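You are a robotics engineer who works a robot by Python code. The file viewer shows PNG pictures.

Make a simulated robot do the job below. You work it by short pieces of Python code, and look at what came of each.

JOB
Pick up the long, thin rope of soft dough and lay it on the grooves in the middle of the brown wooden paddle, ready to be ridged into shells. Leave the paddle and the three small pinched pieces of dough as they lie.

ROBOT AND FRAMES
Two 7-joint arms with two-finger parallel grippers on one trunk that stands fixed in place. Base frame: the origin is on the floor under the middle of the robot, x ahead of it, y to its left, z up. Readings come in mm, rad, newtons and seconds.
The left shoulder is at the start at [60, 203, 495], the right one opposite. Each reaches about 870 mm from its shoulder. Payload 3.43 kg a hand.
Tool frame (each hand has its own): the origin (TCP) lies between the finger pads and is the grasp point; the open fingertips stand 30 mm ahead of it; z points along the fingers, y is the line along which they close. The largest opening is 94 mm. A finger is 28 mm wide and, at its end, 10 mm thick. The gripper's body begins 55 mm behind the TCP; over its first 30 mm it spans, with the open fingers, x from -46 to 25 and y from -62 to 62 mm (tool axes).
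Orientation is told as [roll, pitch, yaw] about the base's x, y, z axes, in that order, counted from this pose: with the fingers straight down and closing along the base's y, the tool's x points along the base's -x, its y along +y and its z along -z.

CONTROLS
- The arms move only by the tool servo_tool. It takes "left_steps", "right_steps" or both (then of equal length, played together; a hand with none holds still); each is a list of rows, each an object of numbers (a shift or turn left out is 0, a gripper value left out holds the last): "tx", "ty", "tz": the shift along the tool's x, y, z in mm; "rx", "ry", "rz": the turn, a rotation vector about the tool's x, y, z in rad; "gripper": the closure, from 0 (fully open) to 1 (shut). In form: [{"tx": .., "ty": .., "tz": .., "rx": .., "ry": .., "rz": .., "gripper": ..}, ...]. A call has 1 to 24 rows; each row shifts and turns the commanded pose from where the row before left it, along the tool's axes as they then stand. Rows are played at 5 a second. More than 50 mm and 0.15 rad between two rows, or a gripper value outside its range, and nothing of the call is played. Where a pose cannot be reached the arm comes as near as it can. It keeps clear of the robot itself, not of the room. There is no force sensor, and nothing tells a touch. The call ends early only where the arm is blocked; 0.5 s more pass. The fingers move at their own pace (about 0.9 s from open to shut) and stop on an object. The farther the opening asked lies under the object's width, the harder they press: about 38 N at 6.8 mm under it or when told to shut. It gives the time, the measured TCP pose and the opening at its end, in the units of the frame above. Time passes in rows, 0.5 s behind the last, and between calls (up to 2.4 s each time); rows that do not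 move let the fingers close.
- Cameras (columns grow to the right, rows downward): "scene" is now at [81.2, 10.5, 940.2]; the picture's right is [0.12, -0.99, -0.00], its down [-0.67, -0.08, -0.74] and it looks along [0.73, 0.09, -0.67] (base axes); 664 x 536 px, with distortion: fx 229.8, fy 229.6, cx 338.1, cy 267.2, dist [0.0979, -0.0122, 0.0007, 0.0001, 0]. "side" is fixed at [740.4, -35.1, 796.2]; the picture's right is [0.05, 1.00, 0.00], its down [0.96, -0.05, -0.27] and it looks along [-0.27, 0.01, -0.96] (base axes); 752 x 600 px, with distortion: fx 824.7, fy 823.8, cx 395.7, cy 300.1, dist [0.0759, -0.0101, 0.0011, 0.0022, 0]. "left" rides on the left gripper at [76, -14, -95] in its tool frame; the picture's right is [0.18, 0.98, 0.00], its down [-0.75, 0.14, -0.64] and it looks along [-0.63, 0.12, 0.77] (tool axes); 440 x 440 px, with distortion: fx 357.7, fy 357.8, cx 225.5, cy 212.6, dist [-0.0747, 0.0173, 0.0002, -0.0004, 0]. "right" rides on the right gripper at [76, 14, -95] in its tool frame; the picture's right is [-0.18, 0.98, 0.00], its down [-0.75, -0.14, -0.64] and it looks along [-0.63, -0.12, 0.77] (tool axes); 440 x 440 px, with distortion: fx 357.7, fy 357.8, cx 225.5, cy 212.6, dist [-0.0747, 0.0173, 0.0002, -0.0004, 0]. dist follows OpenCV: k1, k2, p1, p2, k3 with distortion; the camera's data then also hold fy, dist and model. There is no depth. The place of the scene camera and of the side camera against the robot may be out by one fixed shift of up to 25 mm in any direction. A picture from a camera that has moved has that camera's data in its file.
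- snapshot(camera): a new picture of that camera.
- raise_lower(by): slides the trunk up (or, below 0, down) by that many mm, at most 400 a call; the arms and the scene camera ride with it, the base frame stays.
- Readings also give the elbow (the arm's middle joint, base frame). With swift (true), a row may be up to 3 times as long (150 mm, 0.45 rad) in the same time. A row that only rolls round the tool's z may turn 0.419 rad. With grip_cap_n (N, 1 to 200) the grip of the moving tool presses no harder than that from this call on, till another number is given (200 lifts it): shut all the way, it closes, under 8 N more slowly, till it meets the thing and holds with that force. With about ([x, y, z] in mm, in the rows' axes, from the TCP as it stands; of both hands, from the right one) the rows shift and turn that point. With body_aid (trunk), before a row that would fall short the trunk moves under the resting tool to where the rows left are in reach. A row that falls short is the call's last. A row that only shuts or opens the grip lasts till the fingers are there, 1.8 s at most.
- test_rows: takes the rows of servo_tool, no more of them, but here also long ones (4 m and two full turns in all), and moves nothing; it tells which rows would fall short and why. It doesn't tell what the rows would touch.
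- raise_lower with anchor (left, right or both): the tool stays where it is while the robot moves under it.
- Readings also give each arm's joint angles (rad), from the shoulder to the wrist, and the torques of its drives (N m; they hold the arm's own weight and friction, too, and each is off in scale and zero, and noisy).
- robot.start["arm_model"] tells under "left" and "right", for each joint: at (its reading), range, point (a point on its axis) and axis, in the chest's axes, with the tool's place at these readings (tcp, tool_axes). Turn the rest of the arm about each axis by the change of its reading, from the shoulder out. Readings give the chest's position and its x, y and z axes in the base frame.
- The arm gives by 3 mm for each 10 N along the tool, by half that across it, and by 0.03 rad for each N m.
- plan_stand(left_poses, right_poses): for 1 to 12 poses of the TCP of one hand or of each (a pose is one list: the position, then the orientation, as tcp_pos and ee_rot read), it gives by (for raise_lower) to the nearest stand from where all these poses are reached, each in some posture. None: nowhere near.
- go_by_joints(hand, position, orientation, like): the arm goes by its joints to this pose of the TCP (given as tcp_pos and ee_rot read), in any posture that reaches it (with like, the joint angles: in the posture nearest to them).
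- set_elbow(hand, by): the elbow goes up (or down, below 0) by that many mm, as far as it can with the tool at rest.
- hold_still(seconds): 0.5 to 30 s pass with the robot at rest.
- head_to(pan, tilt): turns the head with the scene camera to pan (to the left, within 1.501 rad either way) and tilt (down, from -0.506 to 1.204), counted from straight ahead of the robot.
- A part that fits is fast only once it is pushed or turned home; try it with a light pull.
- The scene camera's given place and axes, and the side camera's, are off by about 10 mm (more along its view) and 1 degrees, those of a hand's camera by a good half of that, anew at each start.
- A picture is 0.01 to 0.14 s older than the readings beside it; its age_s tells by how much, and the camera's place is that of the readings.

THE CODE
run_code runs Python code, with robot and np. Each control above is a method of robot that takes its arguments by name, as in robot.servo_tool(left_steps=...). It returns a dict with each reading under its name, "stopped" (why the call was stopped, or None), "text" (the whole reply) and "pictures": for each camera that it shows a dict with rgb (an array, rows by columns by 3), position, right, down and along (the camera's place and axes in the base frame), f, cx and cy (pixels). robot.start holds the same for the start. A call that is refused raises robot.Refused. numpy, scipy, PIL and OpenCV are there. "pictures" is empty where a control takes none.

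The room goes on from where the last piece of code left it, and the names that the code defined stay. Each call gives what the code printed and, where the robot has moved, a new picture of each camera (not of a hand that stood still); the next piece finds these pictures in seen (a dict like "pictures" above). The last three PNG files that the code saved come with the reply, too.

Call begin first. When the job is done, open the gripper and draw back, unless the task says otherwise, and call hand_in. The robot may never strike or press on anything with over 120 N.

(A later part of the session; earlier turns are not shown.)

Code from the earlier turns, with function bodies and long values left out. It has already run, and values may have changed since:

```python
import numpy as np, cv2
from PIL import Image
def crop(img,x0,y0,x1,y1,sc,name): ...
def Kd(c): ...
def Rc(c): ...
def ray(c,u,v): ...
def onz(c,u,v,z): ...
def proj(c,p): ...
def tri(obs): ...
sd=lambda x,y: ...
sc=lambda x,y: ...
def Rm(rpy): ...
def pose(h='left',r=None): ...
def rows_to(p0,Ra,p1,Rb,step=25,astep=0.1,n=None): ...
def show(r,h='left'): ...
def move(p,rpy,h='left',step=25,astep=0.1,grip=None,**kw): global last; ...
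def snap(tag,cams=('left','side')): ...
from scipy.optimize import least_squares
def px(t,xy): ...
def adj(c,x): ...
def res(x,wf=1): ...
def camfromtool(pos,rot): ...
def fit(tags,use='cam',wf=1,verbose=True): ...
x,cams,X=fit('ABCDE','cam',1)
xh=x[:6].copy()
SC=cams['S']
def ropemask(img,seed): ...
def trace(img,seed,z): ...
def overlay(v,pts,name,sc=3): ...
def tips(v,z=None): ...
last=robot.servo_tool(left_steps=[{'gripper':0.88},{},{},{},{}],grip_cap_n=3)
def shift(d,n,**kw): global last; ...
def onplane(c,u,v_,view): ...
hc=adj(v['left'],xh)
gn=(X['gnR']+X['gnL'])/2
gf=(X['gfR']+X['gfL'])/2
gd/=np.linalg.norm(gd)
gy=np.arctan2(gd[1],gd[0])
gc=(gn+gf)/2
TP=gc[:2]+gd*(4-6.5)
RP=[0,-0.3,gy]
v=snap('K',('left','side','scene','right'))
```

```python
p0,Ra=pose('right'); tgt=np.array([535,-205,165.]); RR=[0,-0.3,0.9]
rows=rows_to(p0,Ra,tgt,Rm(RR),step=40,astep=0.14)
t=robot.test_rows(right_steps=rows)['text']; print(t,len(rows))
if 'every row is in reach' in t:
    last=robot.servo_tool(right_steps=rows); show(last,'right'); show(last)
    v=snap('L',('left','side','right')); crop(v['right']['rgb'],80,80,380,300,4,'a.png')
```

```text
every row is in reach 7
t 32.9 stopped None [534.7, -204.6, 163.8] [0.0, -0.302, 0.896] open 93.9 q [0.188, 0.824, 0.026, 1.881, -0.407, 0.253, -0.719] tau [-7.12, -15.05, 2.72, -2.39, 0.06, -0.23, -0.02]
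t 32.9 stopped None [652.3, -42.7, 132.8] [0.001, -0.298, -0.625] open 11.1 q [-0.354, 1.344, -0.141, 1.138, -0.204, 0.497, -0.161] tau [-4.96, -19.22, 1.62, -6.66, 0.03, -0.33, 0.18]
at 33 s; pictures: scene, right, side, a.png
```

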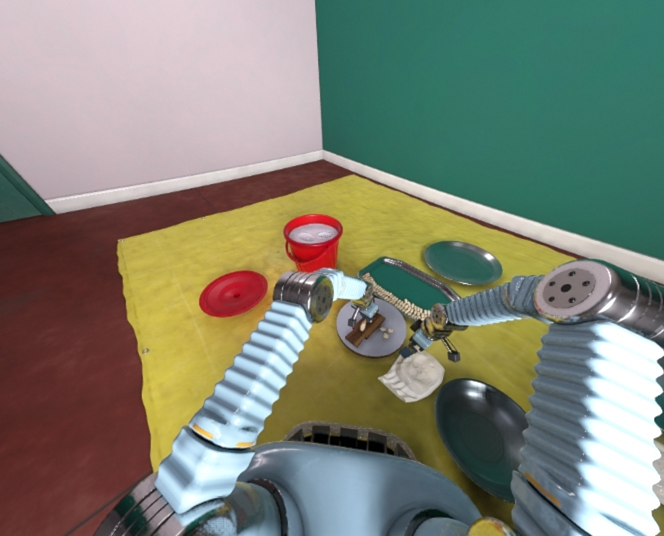

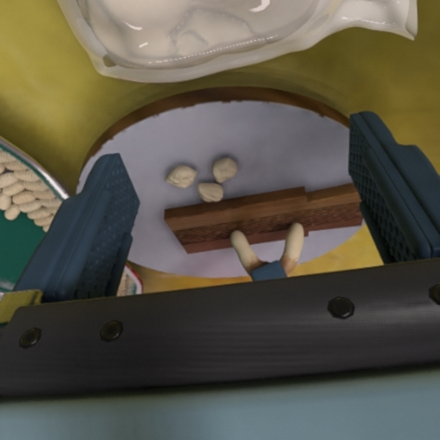

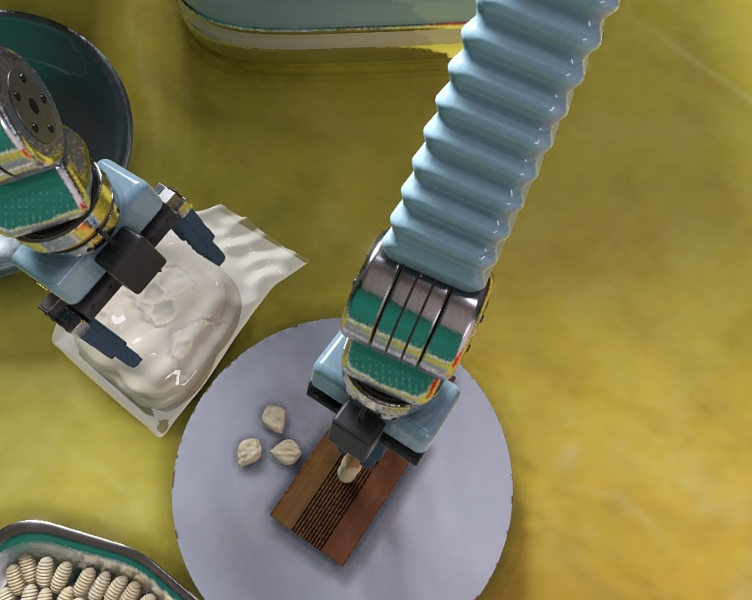

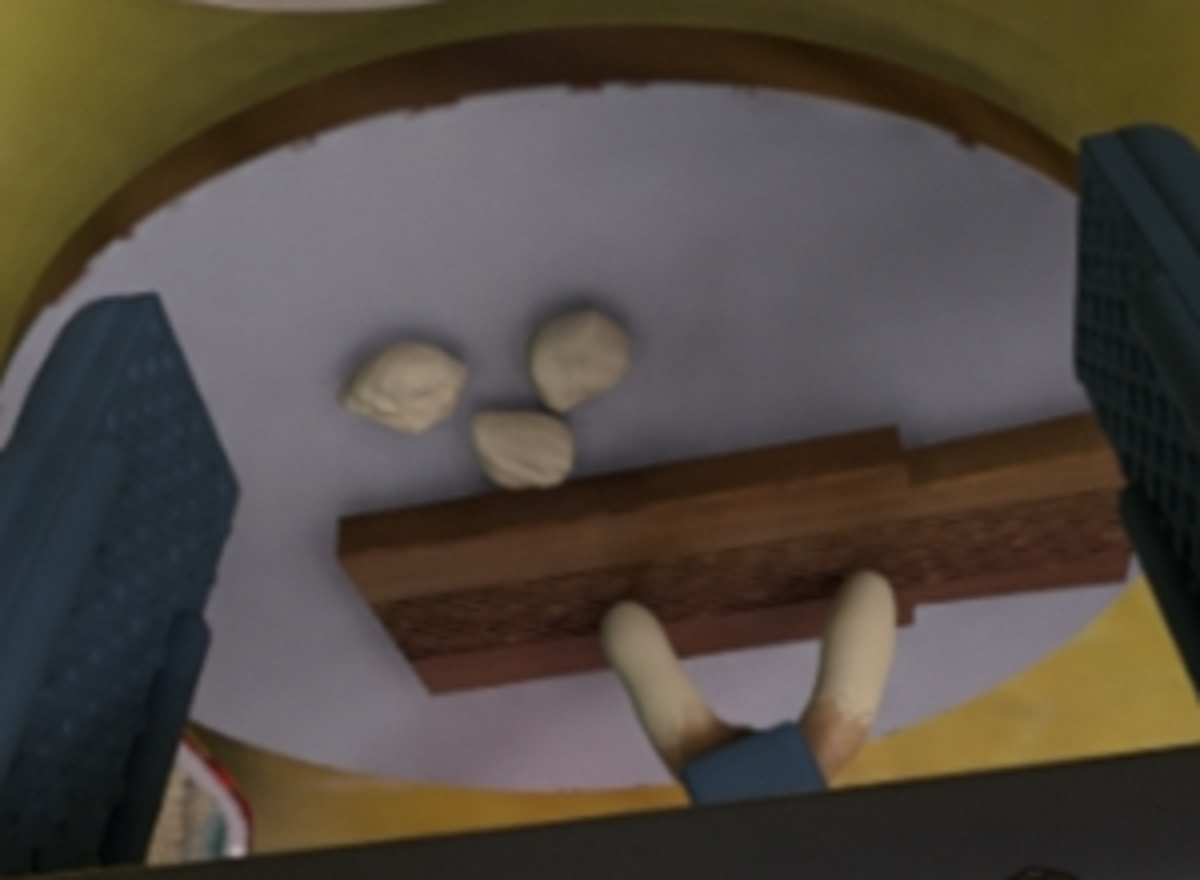

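```python
def cp(xy,o=(80,80),s=4): return np.array([o[0]+(xy[0]+.5)/s-.5,o[1]+(xy[1]+.5)/s-.5])
ro={'FR':(338,556),'FL':(431,694),'SRb':(896,427),'SL':(913,622),'NL':(1123,580),'gfR':(372,602),'gfL':(411,661)}
c0=v['right']
f=lambda x: np.r_[np.concatenate([(proj(adj(c0,x),X[n])[0]-cp(q))/0.7 for n,q in ro.items()]),x[:3]/5,x[3:]/0.012]
s_=least_squares(f,np.zeros(6)); xr=s_.x; print(xr,s_.fun.round(1))
gnv=np.array([-gd[1],gd[0],0]); gd3=np.r_[gd,0]
def sz(c,uv,toff=0):
    o,r=ray(c,*uv); p=o+r*((gc+toff*gnv-o)@gnv)/(r@gnv); return np.array([(p-gc)@gd3,p[2]-53.6]).round(1)
rc_=adj(c0,xr)
for n,q in dict(fartip=(623,600),farend=(630,632),farmid=(665,700),farroot=(700,755),neartip=(871,570),nearend=(868,602),nearmid=(853,680),nearroot=(832,750),under=(765,728)).items(): print(n,sz(rc_,cp(q),-1))
for n,q in dict(c1=(683,768),c2=(795,722)).items(): print(n,sz(rc_,cp(q),-14))
def st(p): return np.array([(p-gc)@gd3,(p-gc)@gnv,p[2]-53.6]).round(1)
print([st(t) for t in tips(v)], st(v['pos']))
for pit in(-0.9,-0.6,0,0.1):
    p0,Ra=pose(); print(pit,robot.test_rows(left_steps=rows_to(p0,Ra,p0-[0,0,20],Rm([0,pit,gy])))['text'])
```

```text
[-4.369  1.872 -8.143  0.002 -0.006 -0.005] [-0.3  0.3  0.6  0.   0.4  0.1 -0.3  0.3  0.3 -0.4 -0.6  0.5 -0.3 -0.8 -0.9  0.4 -1.6  0.1 -0.5 -0.4]
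fartip [32.8  1.5]
farend [31.6 11. ]
farmid [24.4 30.9]
farroot [17.3 46.3]
neartip [-29.1   3.9]
nearend [-27.   12.6]
nearmid [-20.4  32.7]
nearroot [-13.1  49.6]
under [ 1.5 41.8]
c1 [19.9 54.7]
c2 [-6.1 47.3]
[array([-7. , -7.7, 46.6]), array([-7.1,  5.2, 46.6]), array([18.8, -7.6, 54.5]), array([18.7,  5.3, 54.5])] [-2.9 -1.3 79.2]
-0.9 every row is in reach
-0.6 every row is in reach
0 every row is in reach
0.1 every row is in reach
at 33 s; pictures: scene, side
```

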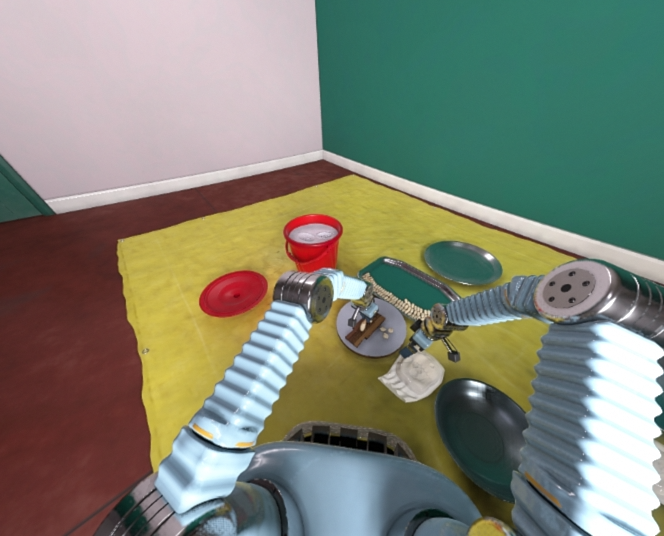

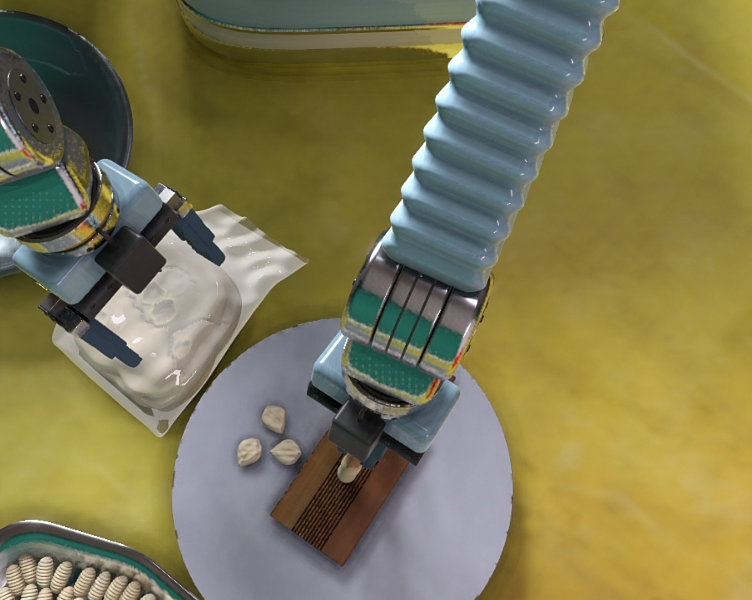

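```python
Gt=np.array([3.7,0,28.4])
def tcp_for(s,h,d,t=0):
    R=Rm([0,-0.3-d,gy]); G=gc+s*gd3+t*gnv; G[2]=53.6+h
    return G-R@Gt,R
def path(wp,right=None,go=True):
    global last
    p,R=pose(); rows=[]
    for w in wp:
        p1,R1=tcp_for(*w); rows+=rows_to(p,R,p1,R1,step=30,astep=0.145); p,R=p1,R1
    kw={'left_steps':rows}
    if right is not None:
        p0,Ra=pose('right'); kw['right_steps']=rows_to(p0,Ra,np.array(right[0],float),Rm(right[1]),n=len(rows))
    t=robot.test_rows(**kw)['text']
    if 'every row is in reach' not in t or not go: print(t); return
    last=robot.servo_tool(**kw); show(last)
    p,R=pose(); print('G',st(p+R@Gt))
def look(tag):
    global v
    v=snap(tag,('left','side','right'))
    im=v['right']['rgb'][::-1,::-1]
    big=cv2.resize(np.ascontiguousarray(v['right']['rgb']),None,fx=5,fy=5,interpolation=cv2.INTER_CUBIC)
    big=np.clip(big*1.5,0,255).astype(np.uint8)
    c=adj(v['right'],xr)
    for s in range(-80,81,20):
        for h in (0,):
            q=proj(c,gc+s*gd3+[0,0,h])[0]; cv2.circle(big,(int((q[0]+.5)*5),int((q[1]+.5)*5)),3,(0,255,0) if s else (255,0,0),-1)
    Image.fromarray(big[130*5:300*5,130*5:380*5][::-1,::-1]).save('a.png')
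    crop(v['side']['rgb'],250,340,490,600,4,'b.png')
path([(5,50,.11),(9,48.5,.22),(14,47,.33),(19,45.7,.44),(24,44.7,.55),(29,44,.65)],right=([535,-205,158],[0,-0.4,0.9]))
look('M')
```

```text
t 34.6 stopped None [663.4, -48.1, 117.2] [0.003, -0.948, -0.637] open 11.3 q [-0.148, 1.346, 0.0, 1.489, -0.339, -0.482, -0.258] tau [-4.82, -17.44, 2.71, -4.31, -0.02, -1.19, 0.14]
G [30.1  0.9 44. ]
at 35 s; pictures: scene, right, left, side, a.png, b.png
```

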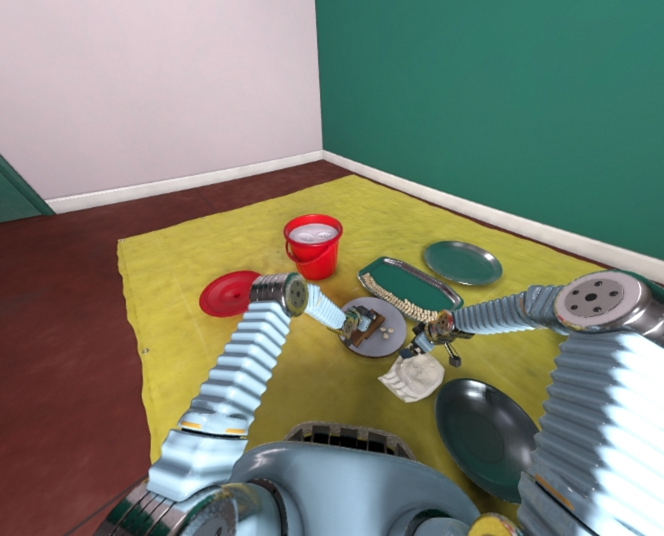

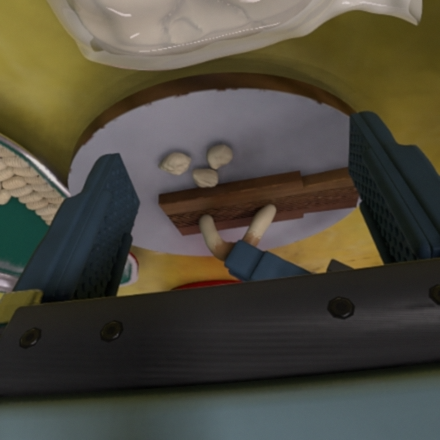

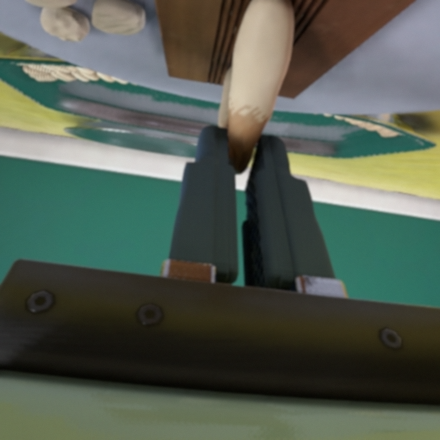

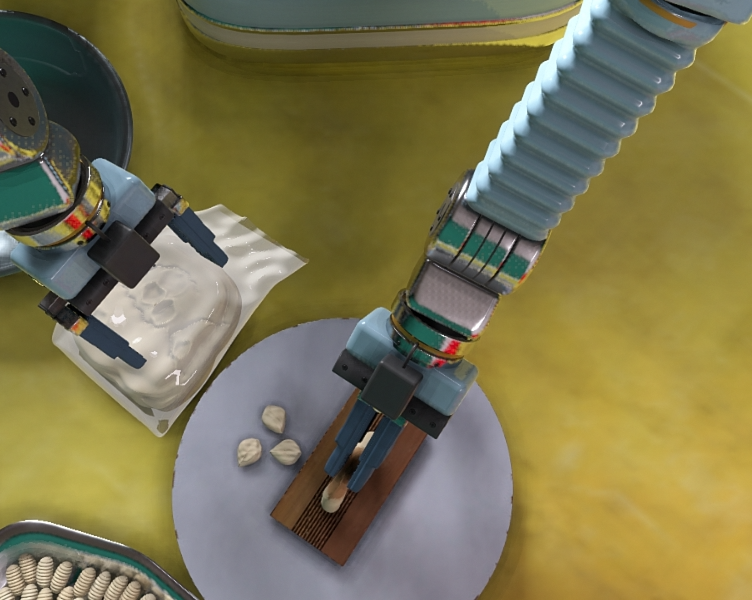

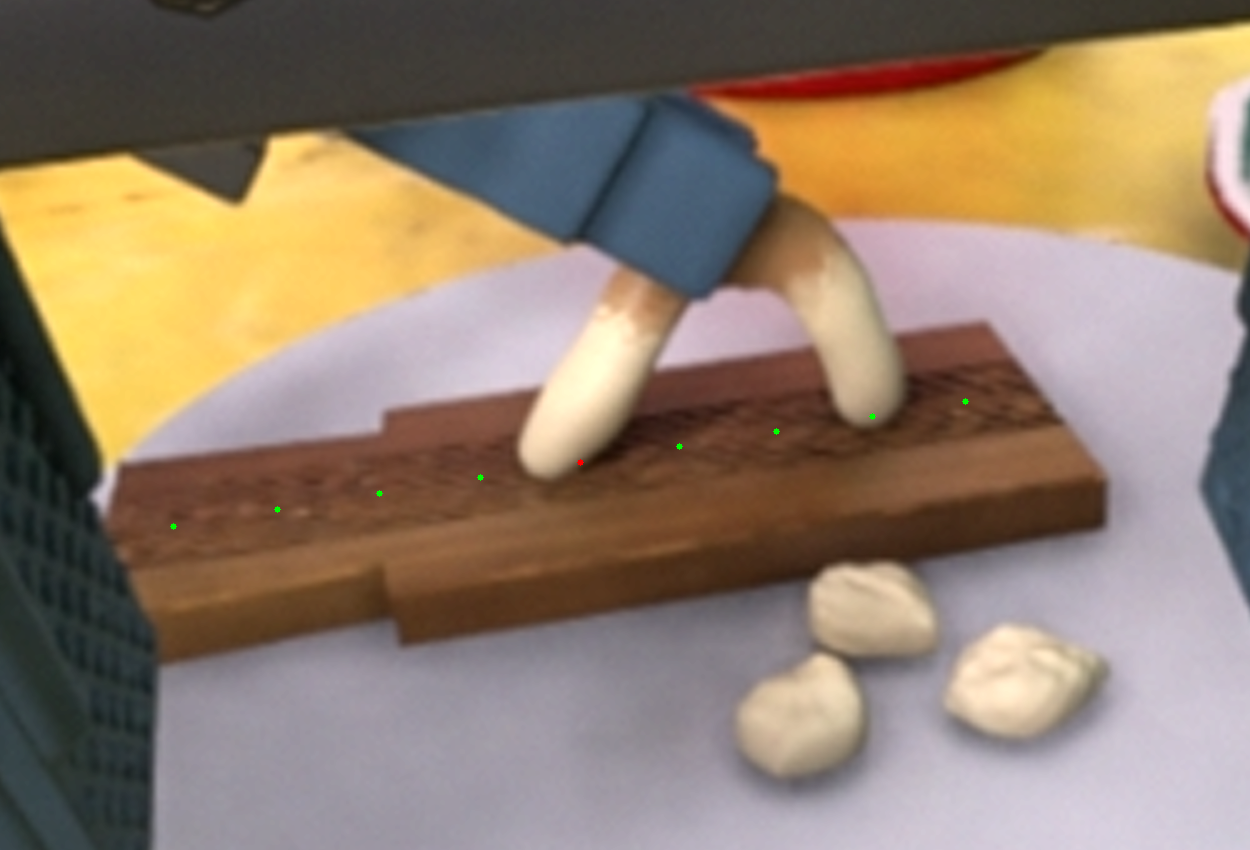

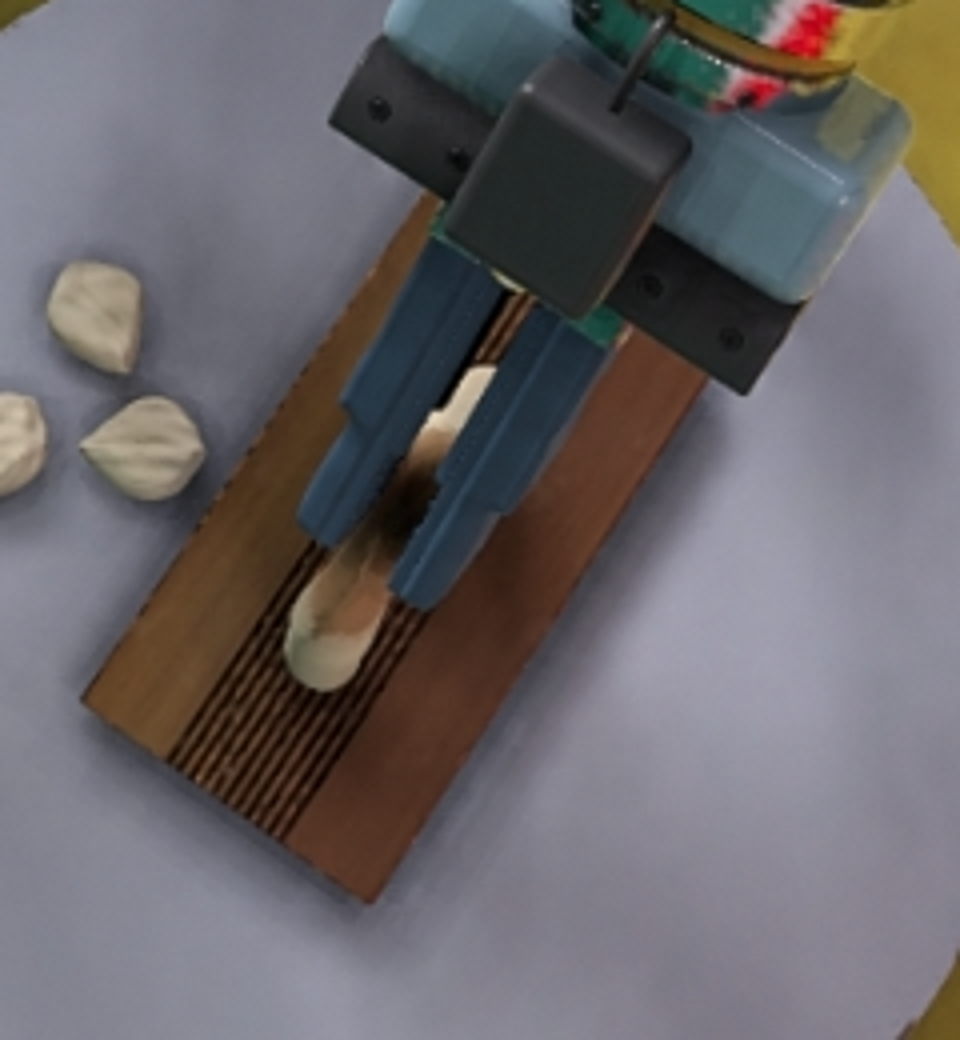

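```python
path([(26,43,.65),(22,41.5,.65),(18,39.5,.65)])
look('N')
```

```text
t 35.7 stopped None [652.4, -39.6, 112.7] [0.003, -0.948, -0.637] open 11.3 q [-0.14, 1.339, -0.007, 1.531, -0.34, -0.517, -0.265] tau [-4.25, -17.0, 3.09, -4.22, -0.19, -1.05, 0.19]
G [16.2  1.2 39.5]
at 36 s; pictures: scene, left, side, a.png, b.png
```

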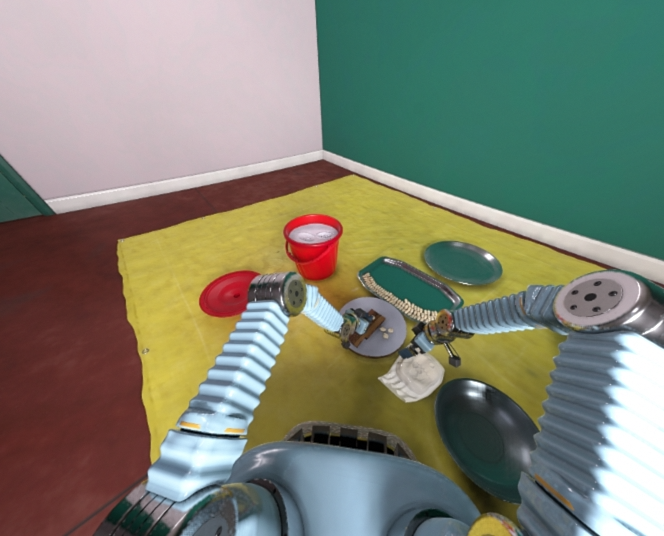

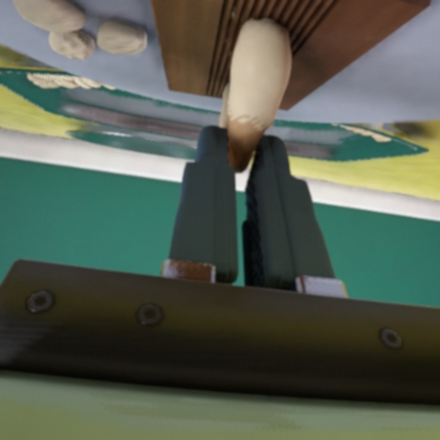

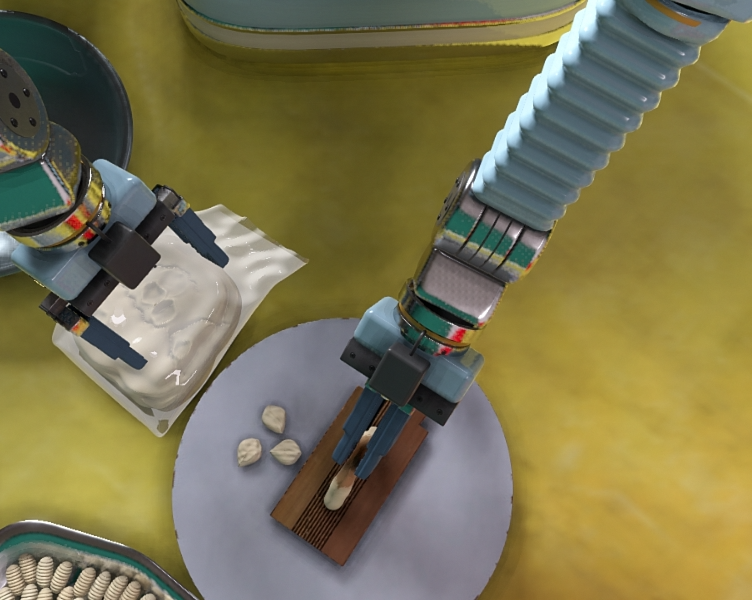

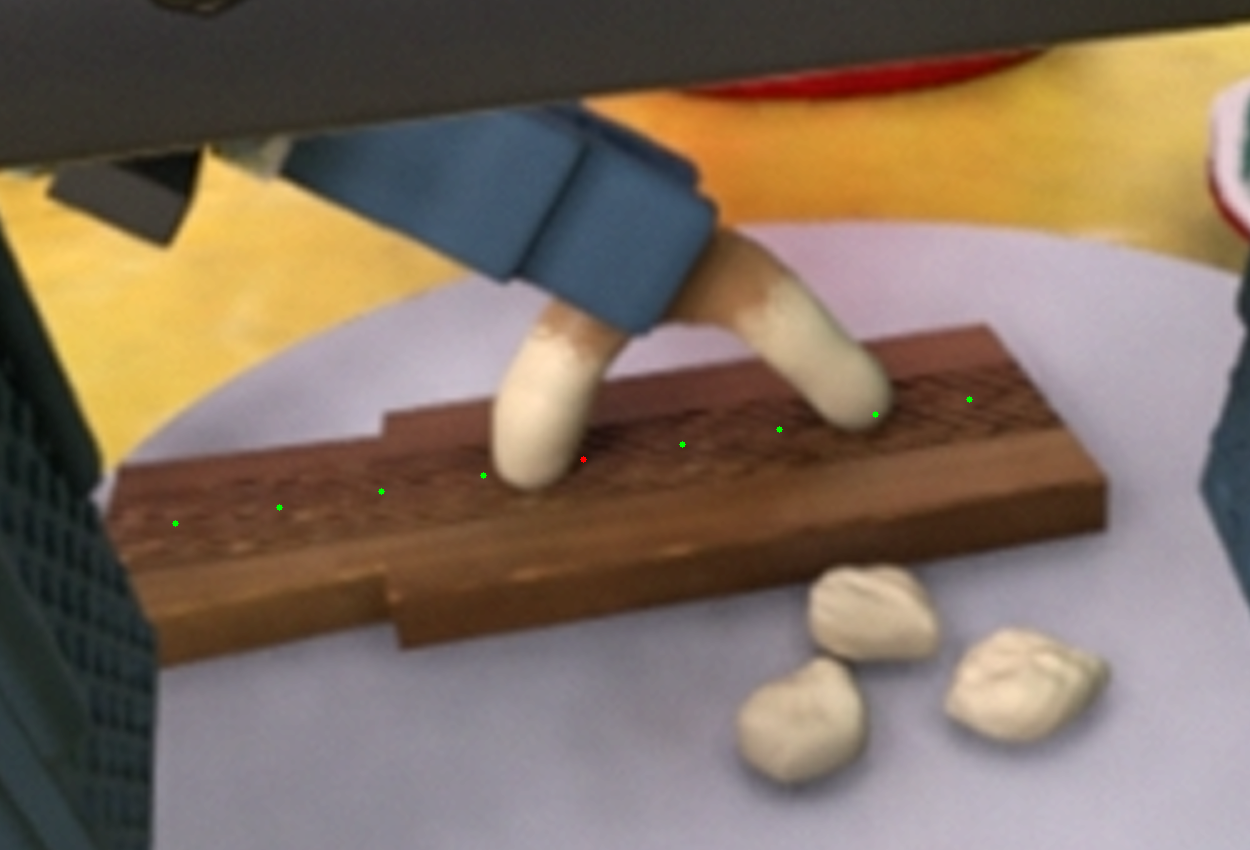

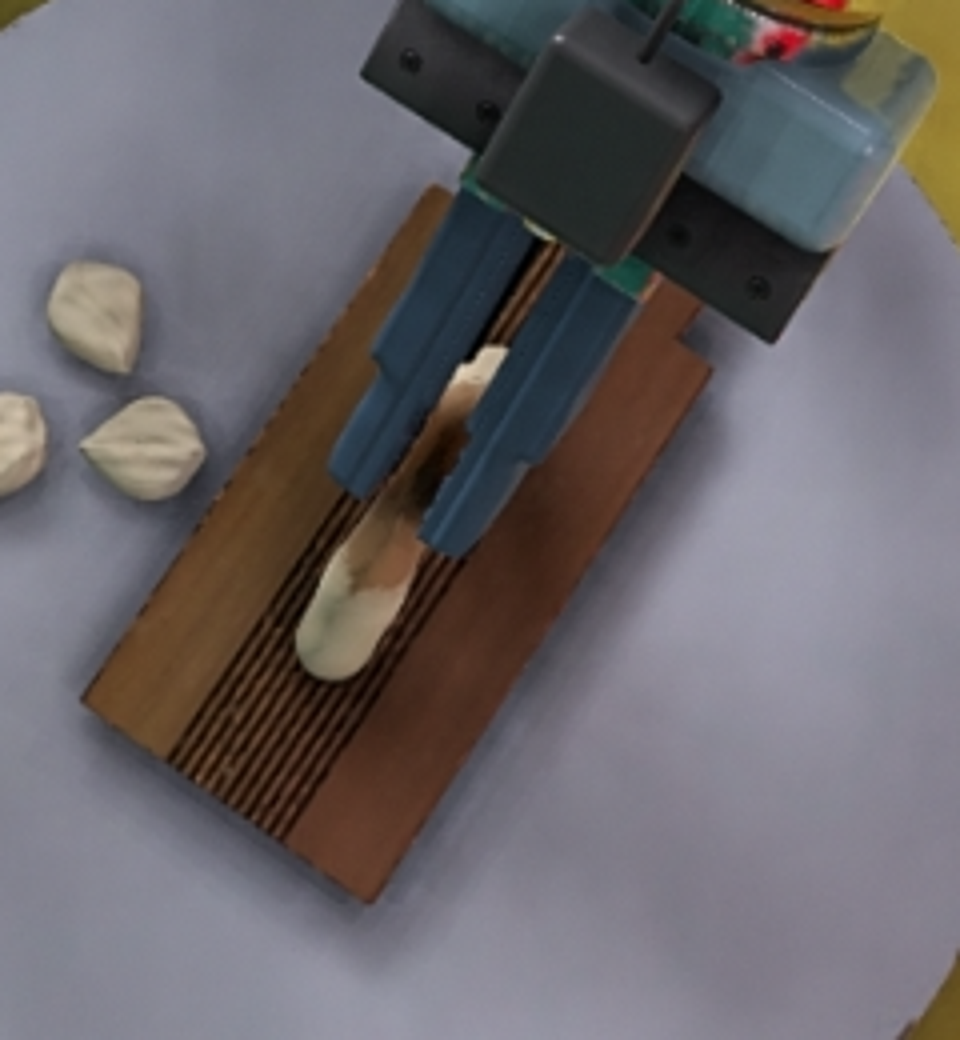

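```python
path([(20,41,.55,3),(23,42,.43,7),(24,41.5,.31,11),(24,40,.19,15),(24,38,.08,19),(24,35,0,23)])
look('O')
```

```text
t 37.4 stopped None [684.9, -37.2, 118.9] [-0.004, -0.303, -0.634] open 11.3 q [-0.284, 1.452, -0.091, 0.911, -0.223, 0.602, -0.22] tau [-4.95, -19.24, 1.69, -6.77, 0.07, -0.46, 0.16]
G [25.1 22.3 37.1]
at 37 s; pictures: scene, left, side, a.png, b.png
```

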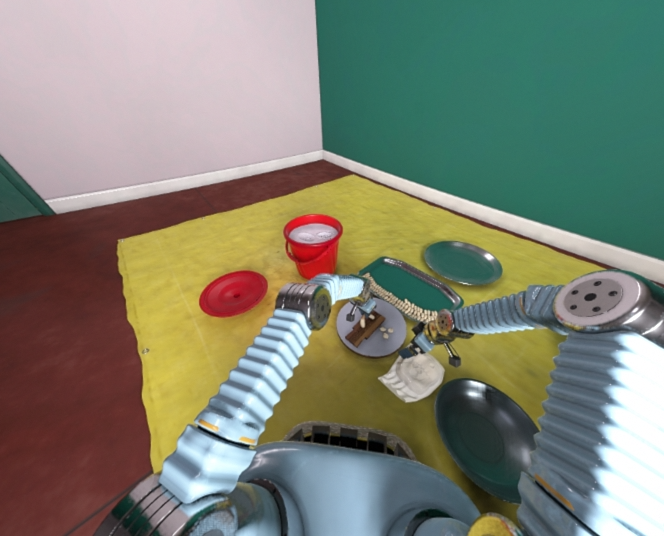

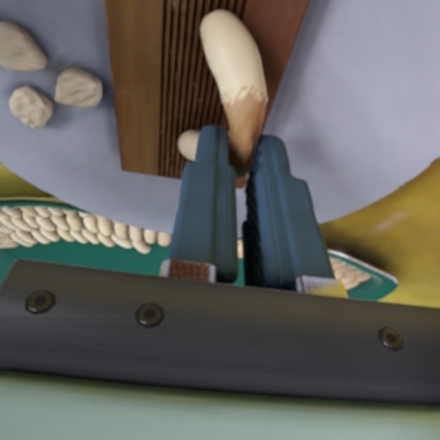

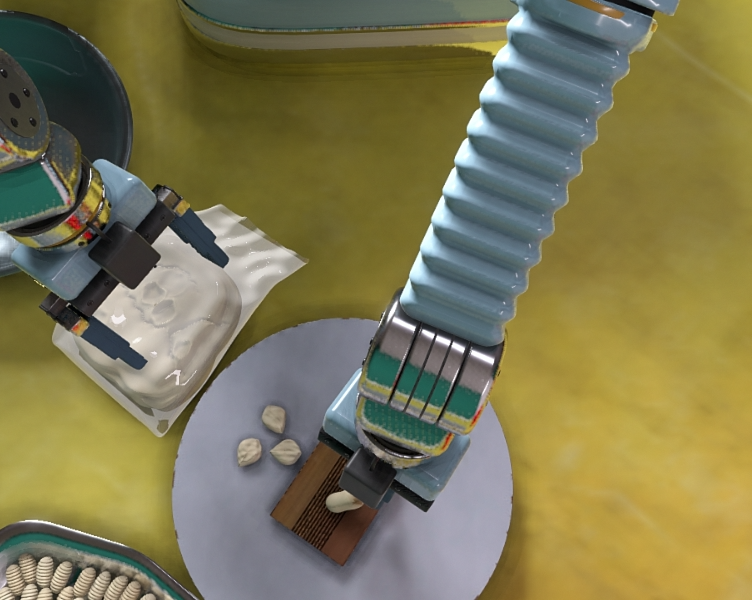

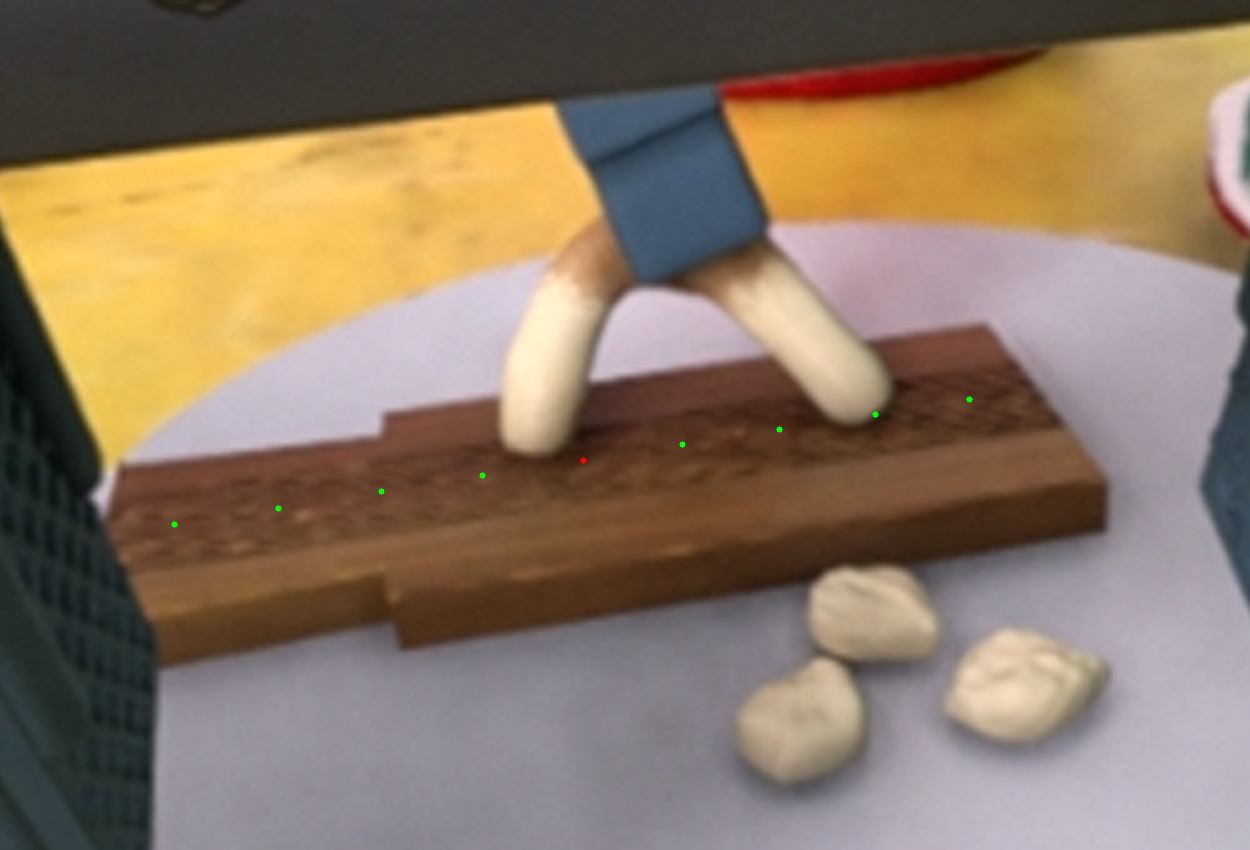

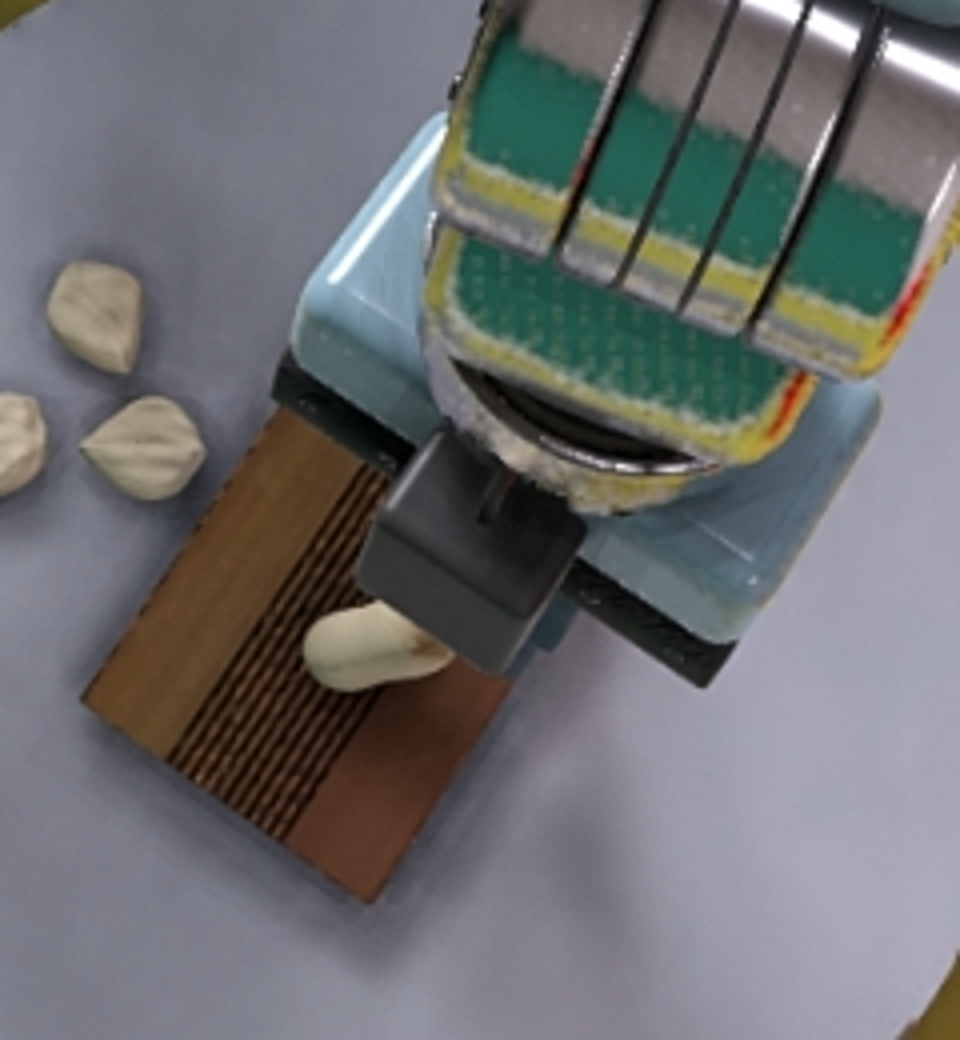

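```python
path([(25,32,0,27),(26,27,0,31.5),(26.5,22,0,35),(27,17,0,37.5),(27,12,0,39)])
look('P')
```

```text
t 38.7 stopped None [695.6, -26.1, 94.1] [0.002, -0.295, -0.626] open 11.3 q [-0.248, 1.539, -0.089, 0.785, -0.225, 0.637, -0.244] tau [-5.66, -19.62, 1.27, -6.48, 0.03, -0.34, 0.22]
G [26.9 37.8 12.3]
at 39 s; pictures: scene, left, side, a.png, b.png
```

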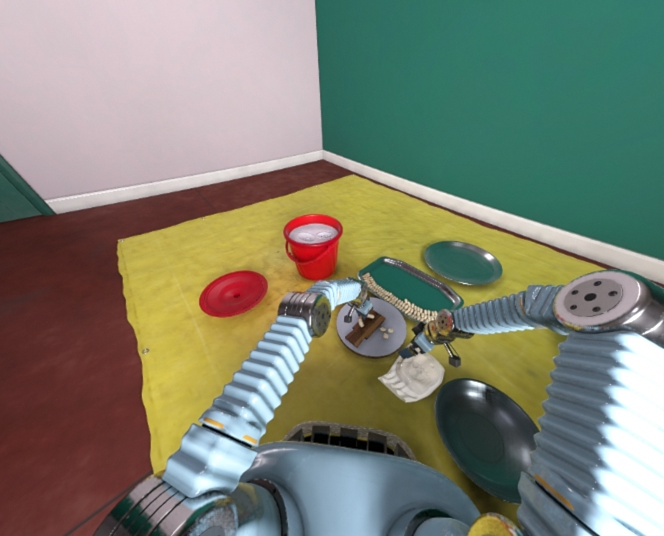

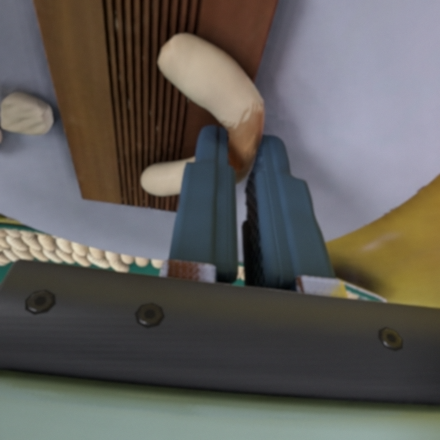

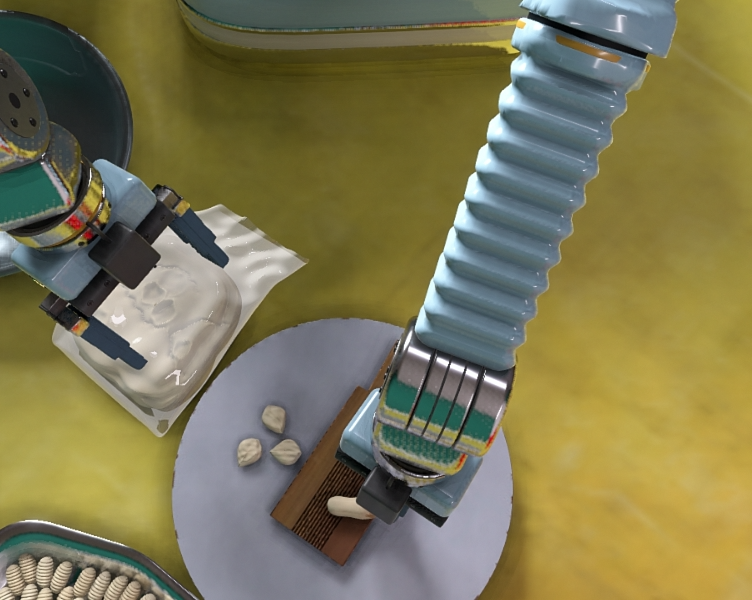

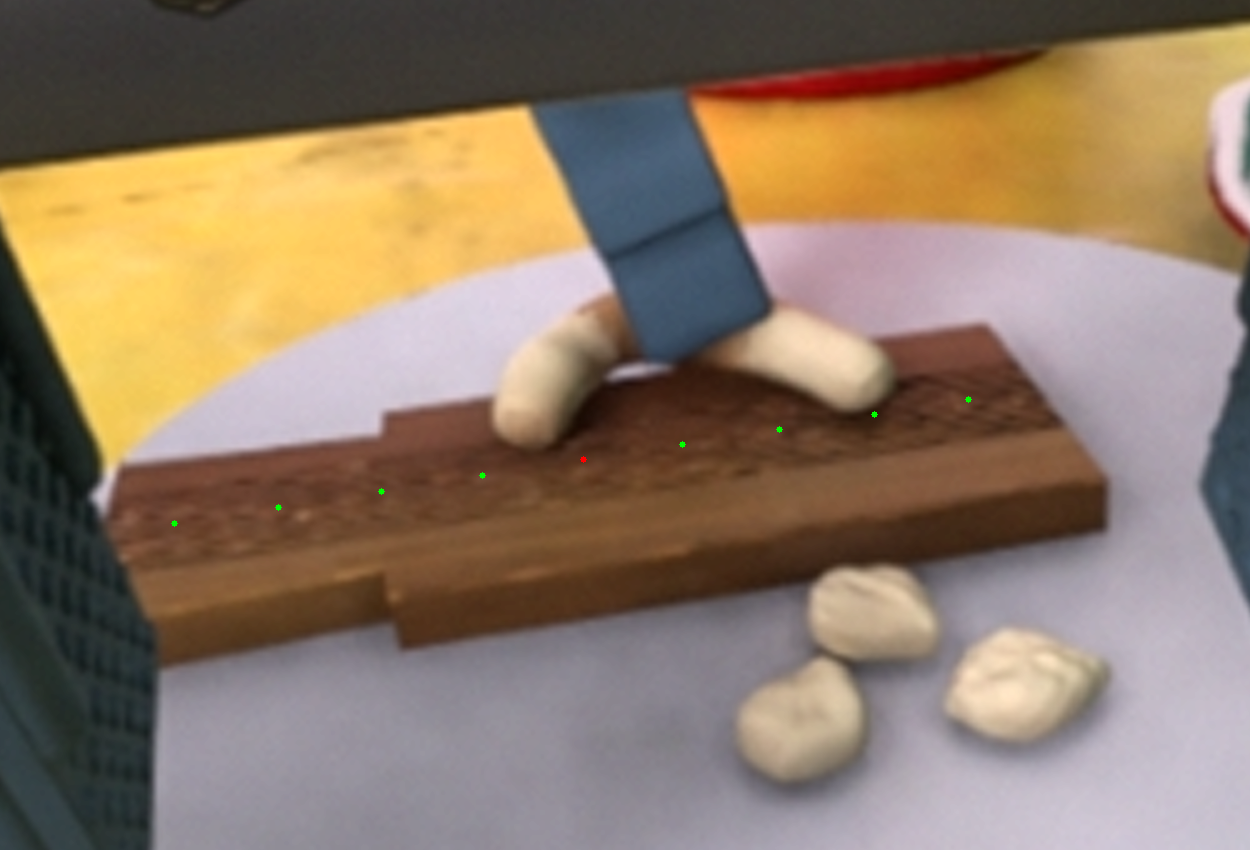

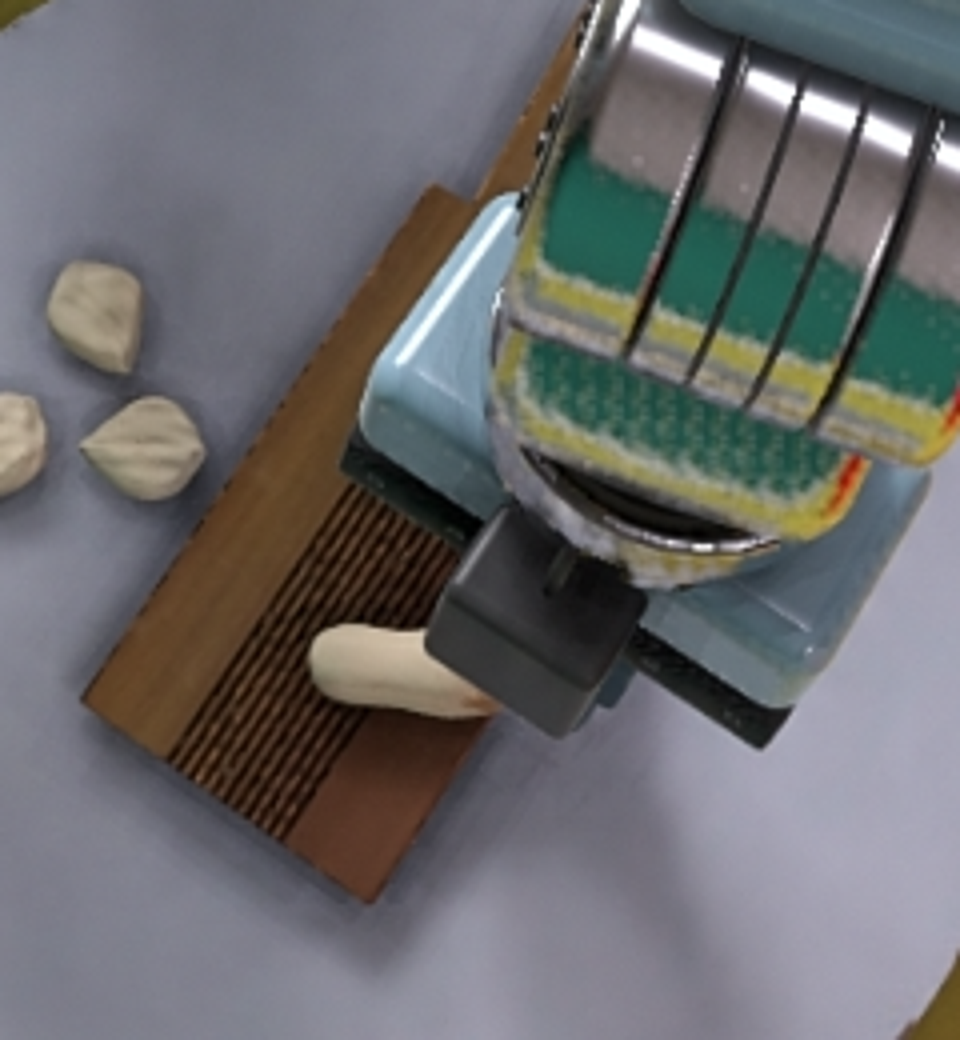

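```python
def rect(c,img,h=8,sr=(-100,110),tr=(-60,70),k=4):
    S,T=np.meshgrid(np.arange(sr[0],sr[1],1/k),np.arange(tr[1],tr[0],-1/k))
    pts=gc+S[...,None]*gd3+T[...,None]*gnv; pts[...,2]=53.6+h
    q=(pts.reshape(-1,3)-c['position'])@Rc(c); ok=(q[:,2]>10)&(np.hypot(q[:,0],q[:,1])<1.2*q[:,2])
    K,d=Kd(c); n=q[:,:2]/np.maximum(q[:,2:],1); r2=(n**2).sum(1)
    rad=1+d[0]*r2+d[1]*r2**2
    u=K[0,0]*(n[:,0]*rad+2*d[2]*n[:,0]*n[:,1]+d[3]*(r2+2*n[:,0]**2))+K[0,2]
    w=K[1,1]*(n[:,1]*rad+d[2]*(r2+2*n[:,1]**2)+2*d[3]*n[:,0]*n[:,1])+K[1,2]
    u[~ok]=-10
    im=cv2.remap(img,u.reshape(S.shape).astype('f4'),w.reshape(S.shape).astype('f4'),cv2.INTER_CUBIC)
    for s in range(-100,111,20):
        for t in range(-60,71,20):
            cv2.circle(im,(int((s-sr[0])*k),int((tr[1]-t)*k)),4 if s==0 and t==0 else 2,(255,0,0) if t==0 else (0,255,0),-1)
    return im
def top(v,h=8):
    a=rect(adj(v['left'],xh),v['left']['rgb'],h); b=rect(SC,v['side']['rgb'],h)
    Image.fromarray(np.vstack([a,b])).save('b.png')
top(v)
```

```text
at 39 s; pictures: b.png
```

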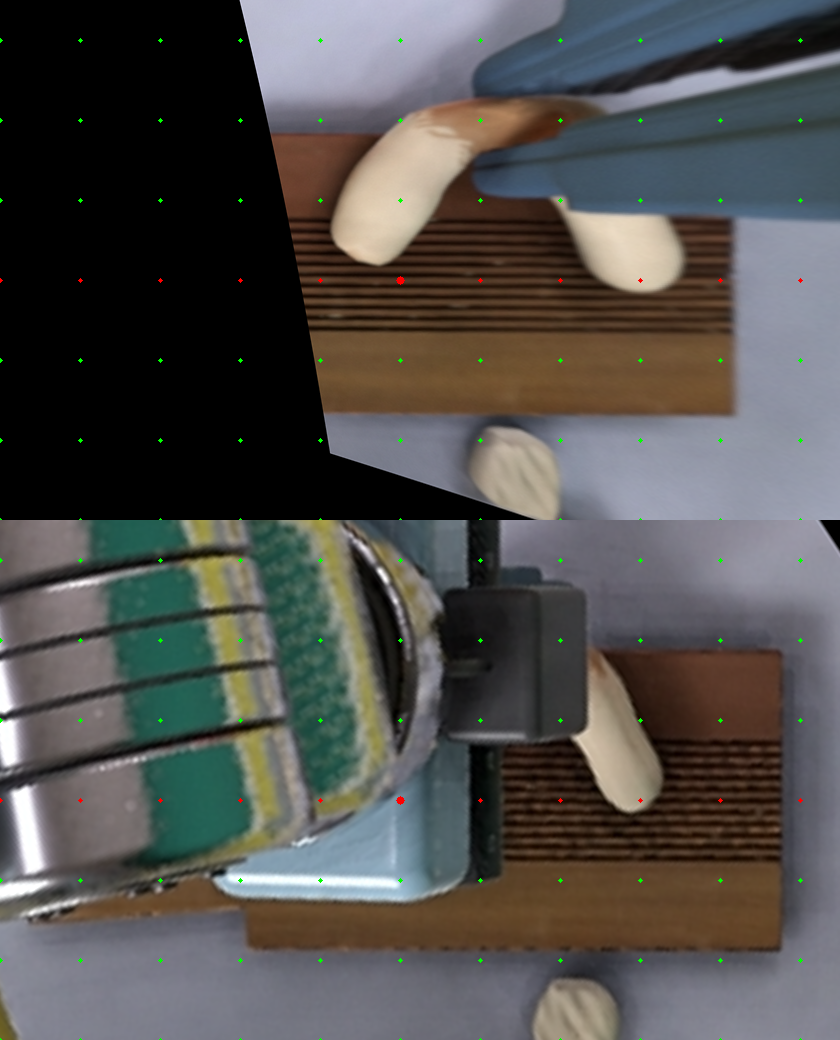

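```python
path([(27,9.5,0,38),(27,9,0,33),(27,9,0,28),(27,9,0,23)])
look('Q'); top(v)
```

```text
t 39.8 stopped None [685.7, -38.0, 89.5] [-0.003, -0.303, -0.632] open 11.2 q [-0.267, 1.534, -0.091, 0.829, -0.225, 0.599, -0.229] tau [-5.29, -19.1, 1.51, -5.81, 0.13, -0.23, 0.17]
G [26.2 22.1  7.7]
at 40 s; pictures: scene, left, side, a.png, b.png
```

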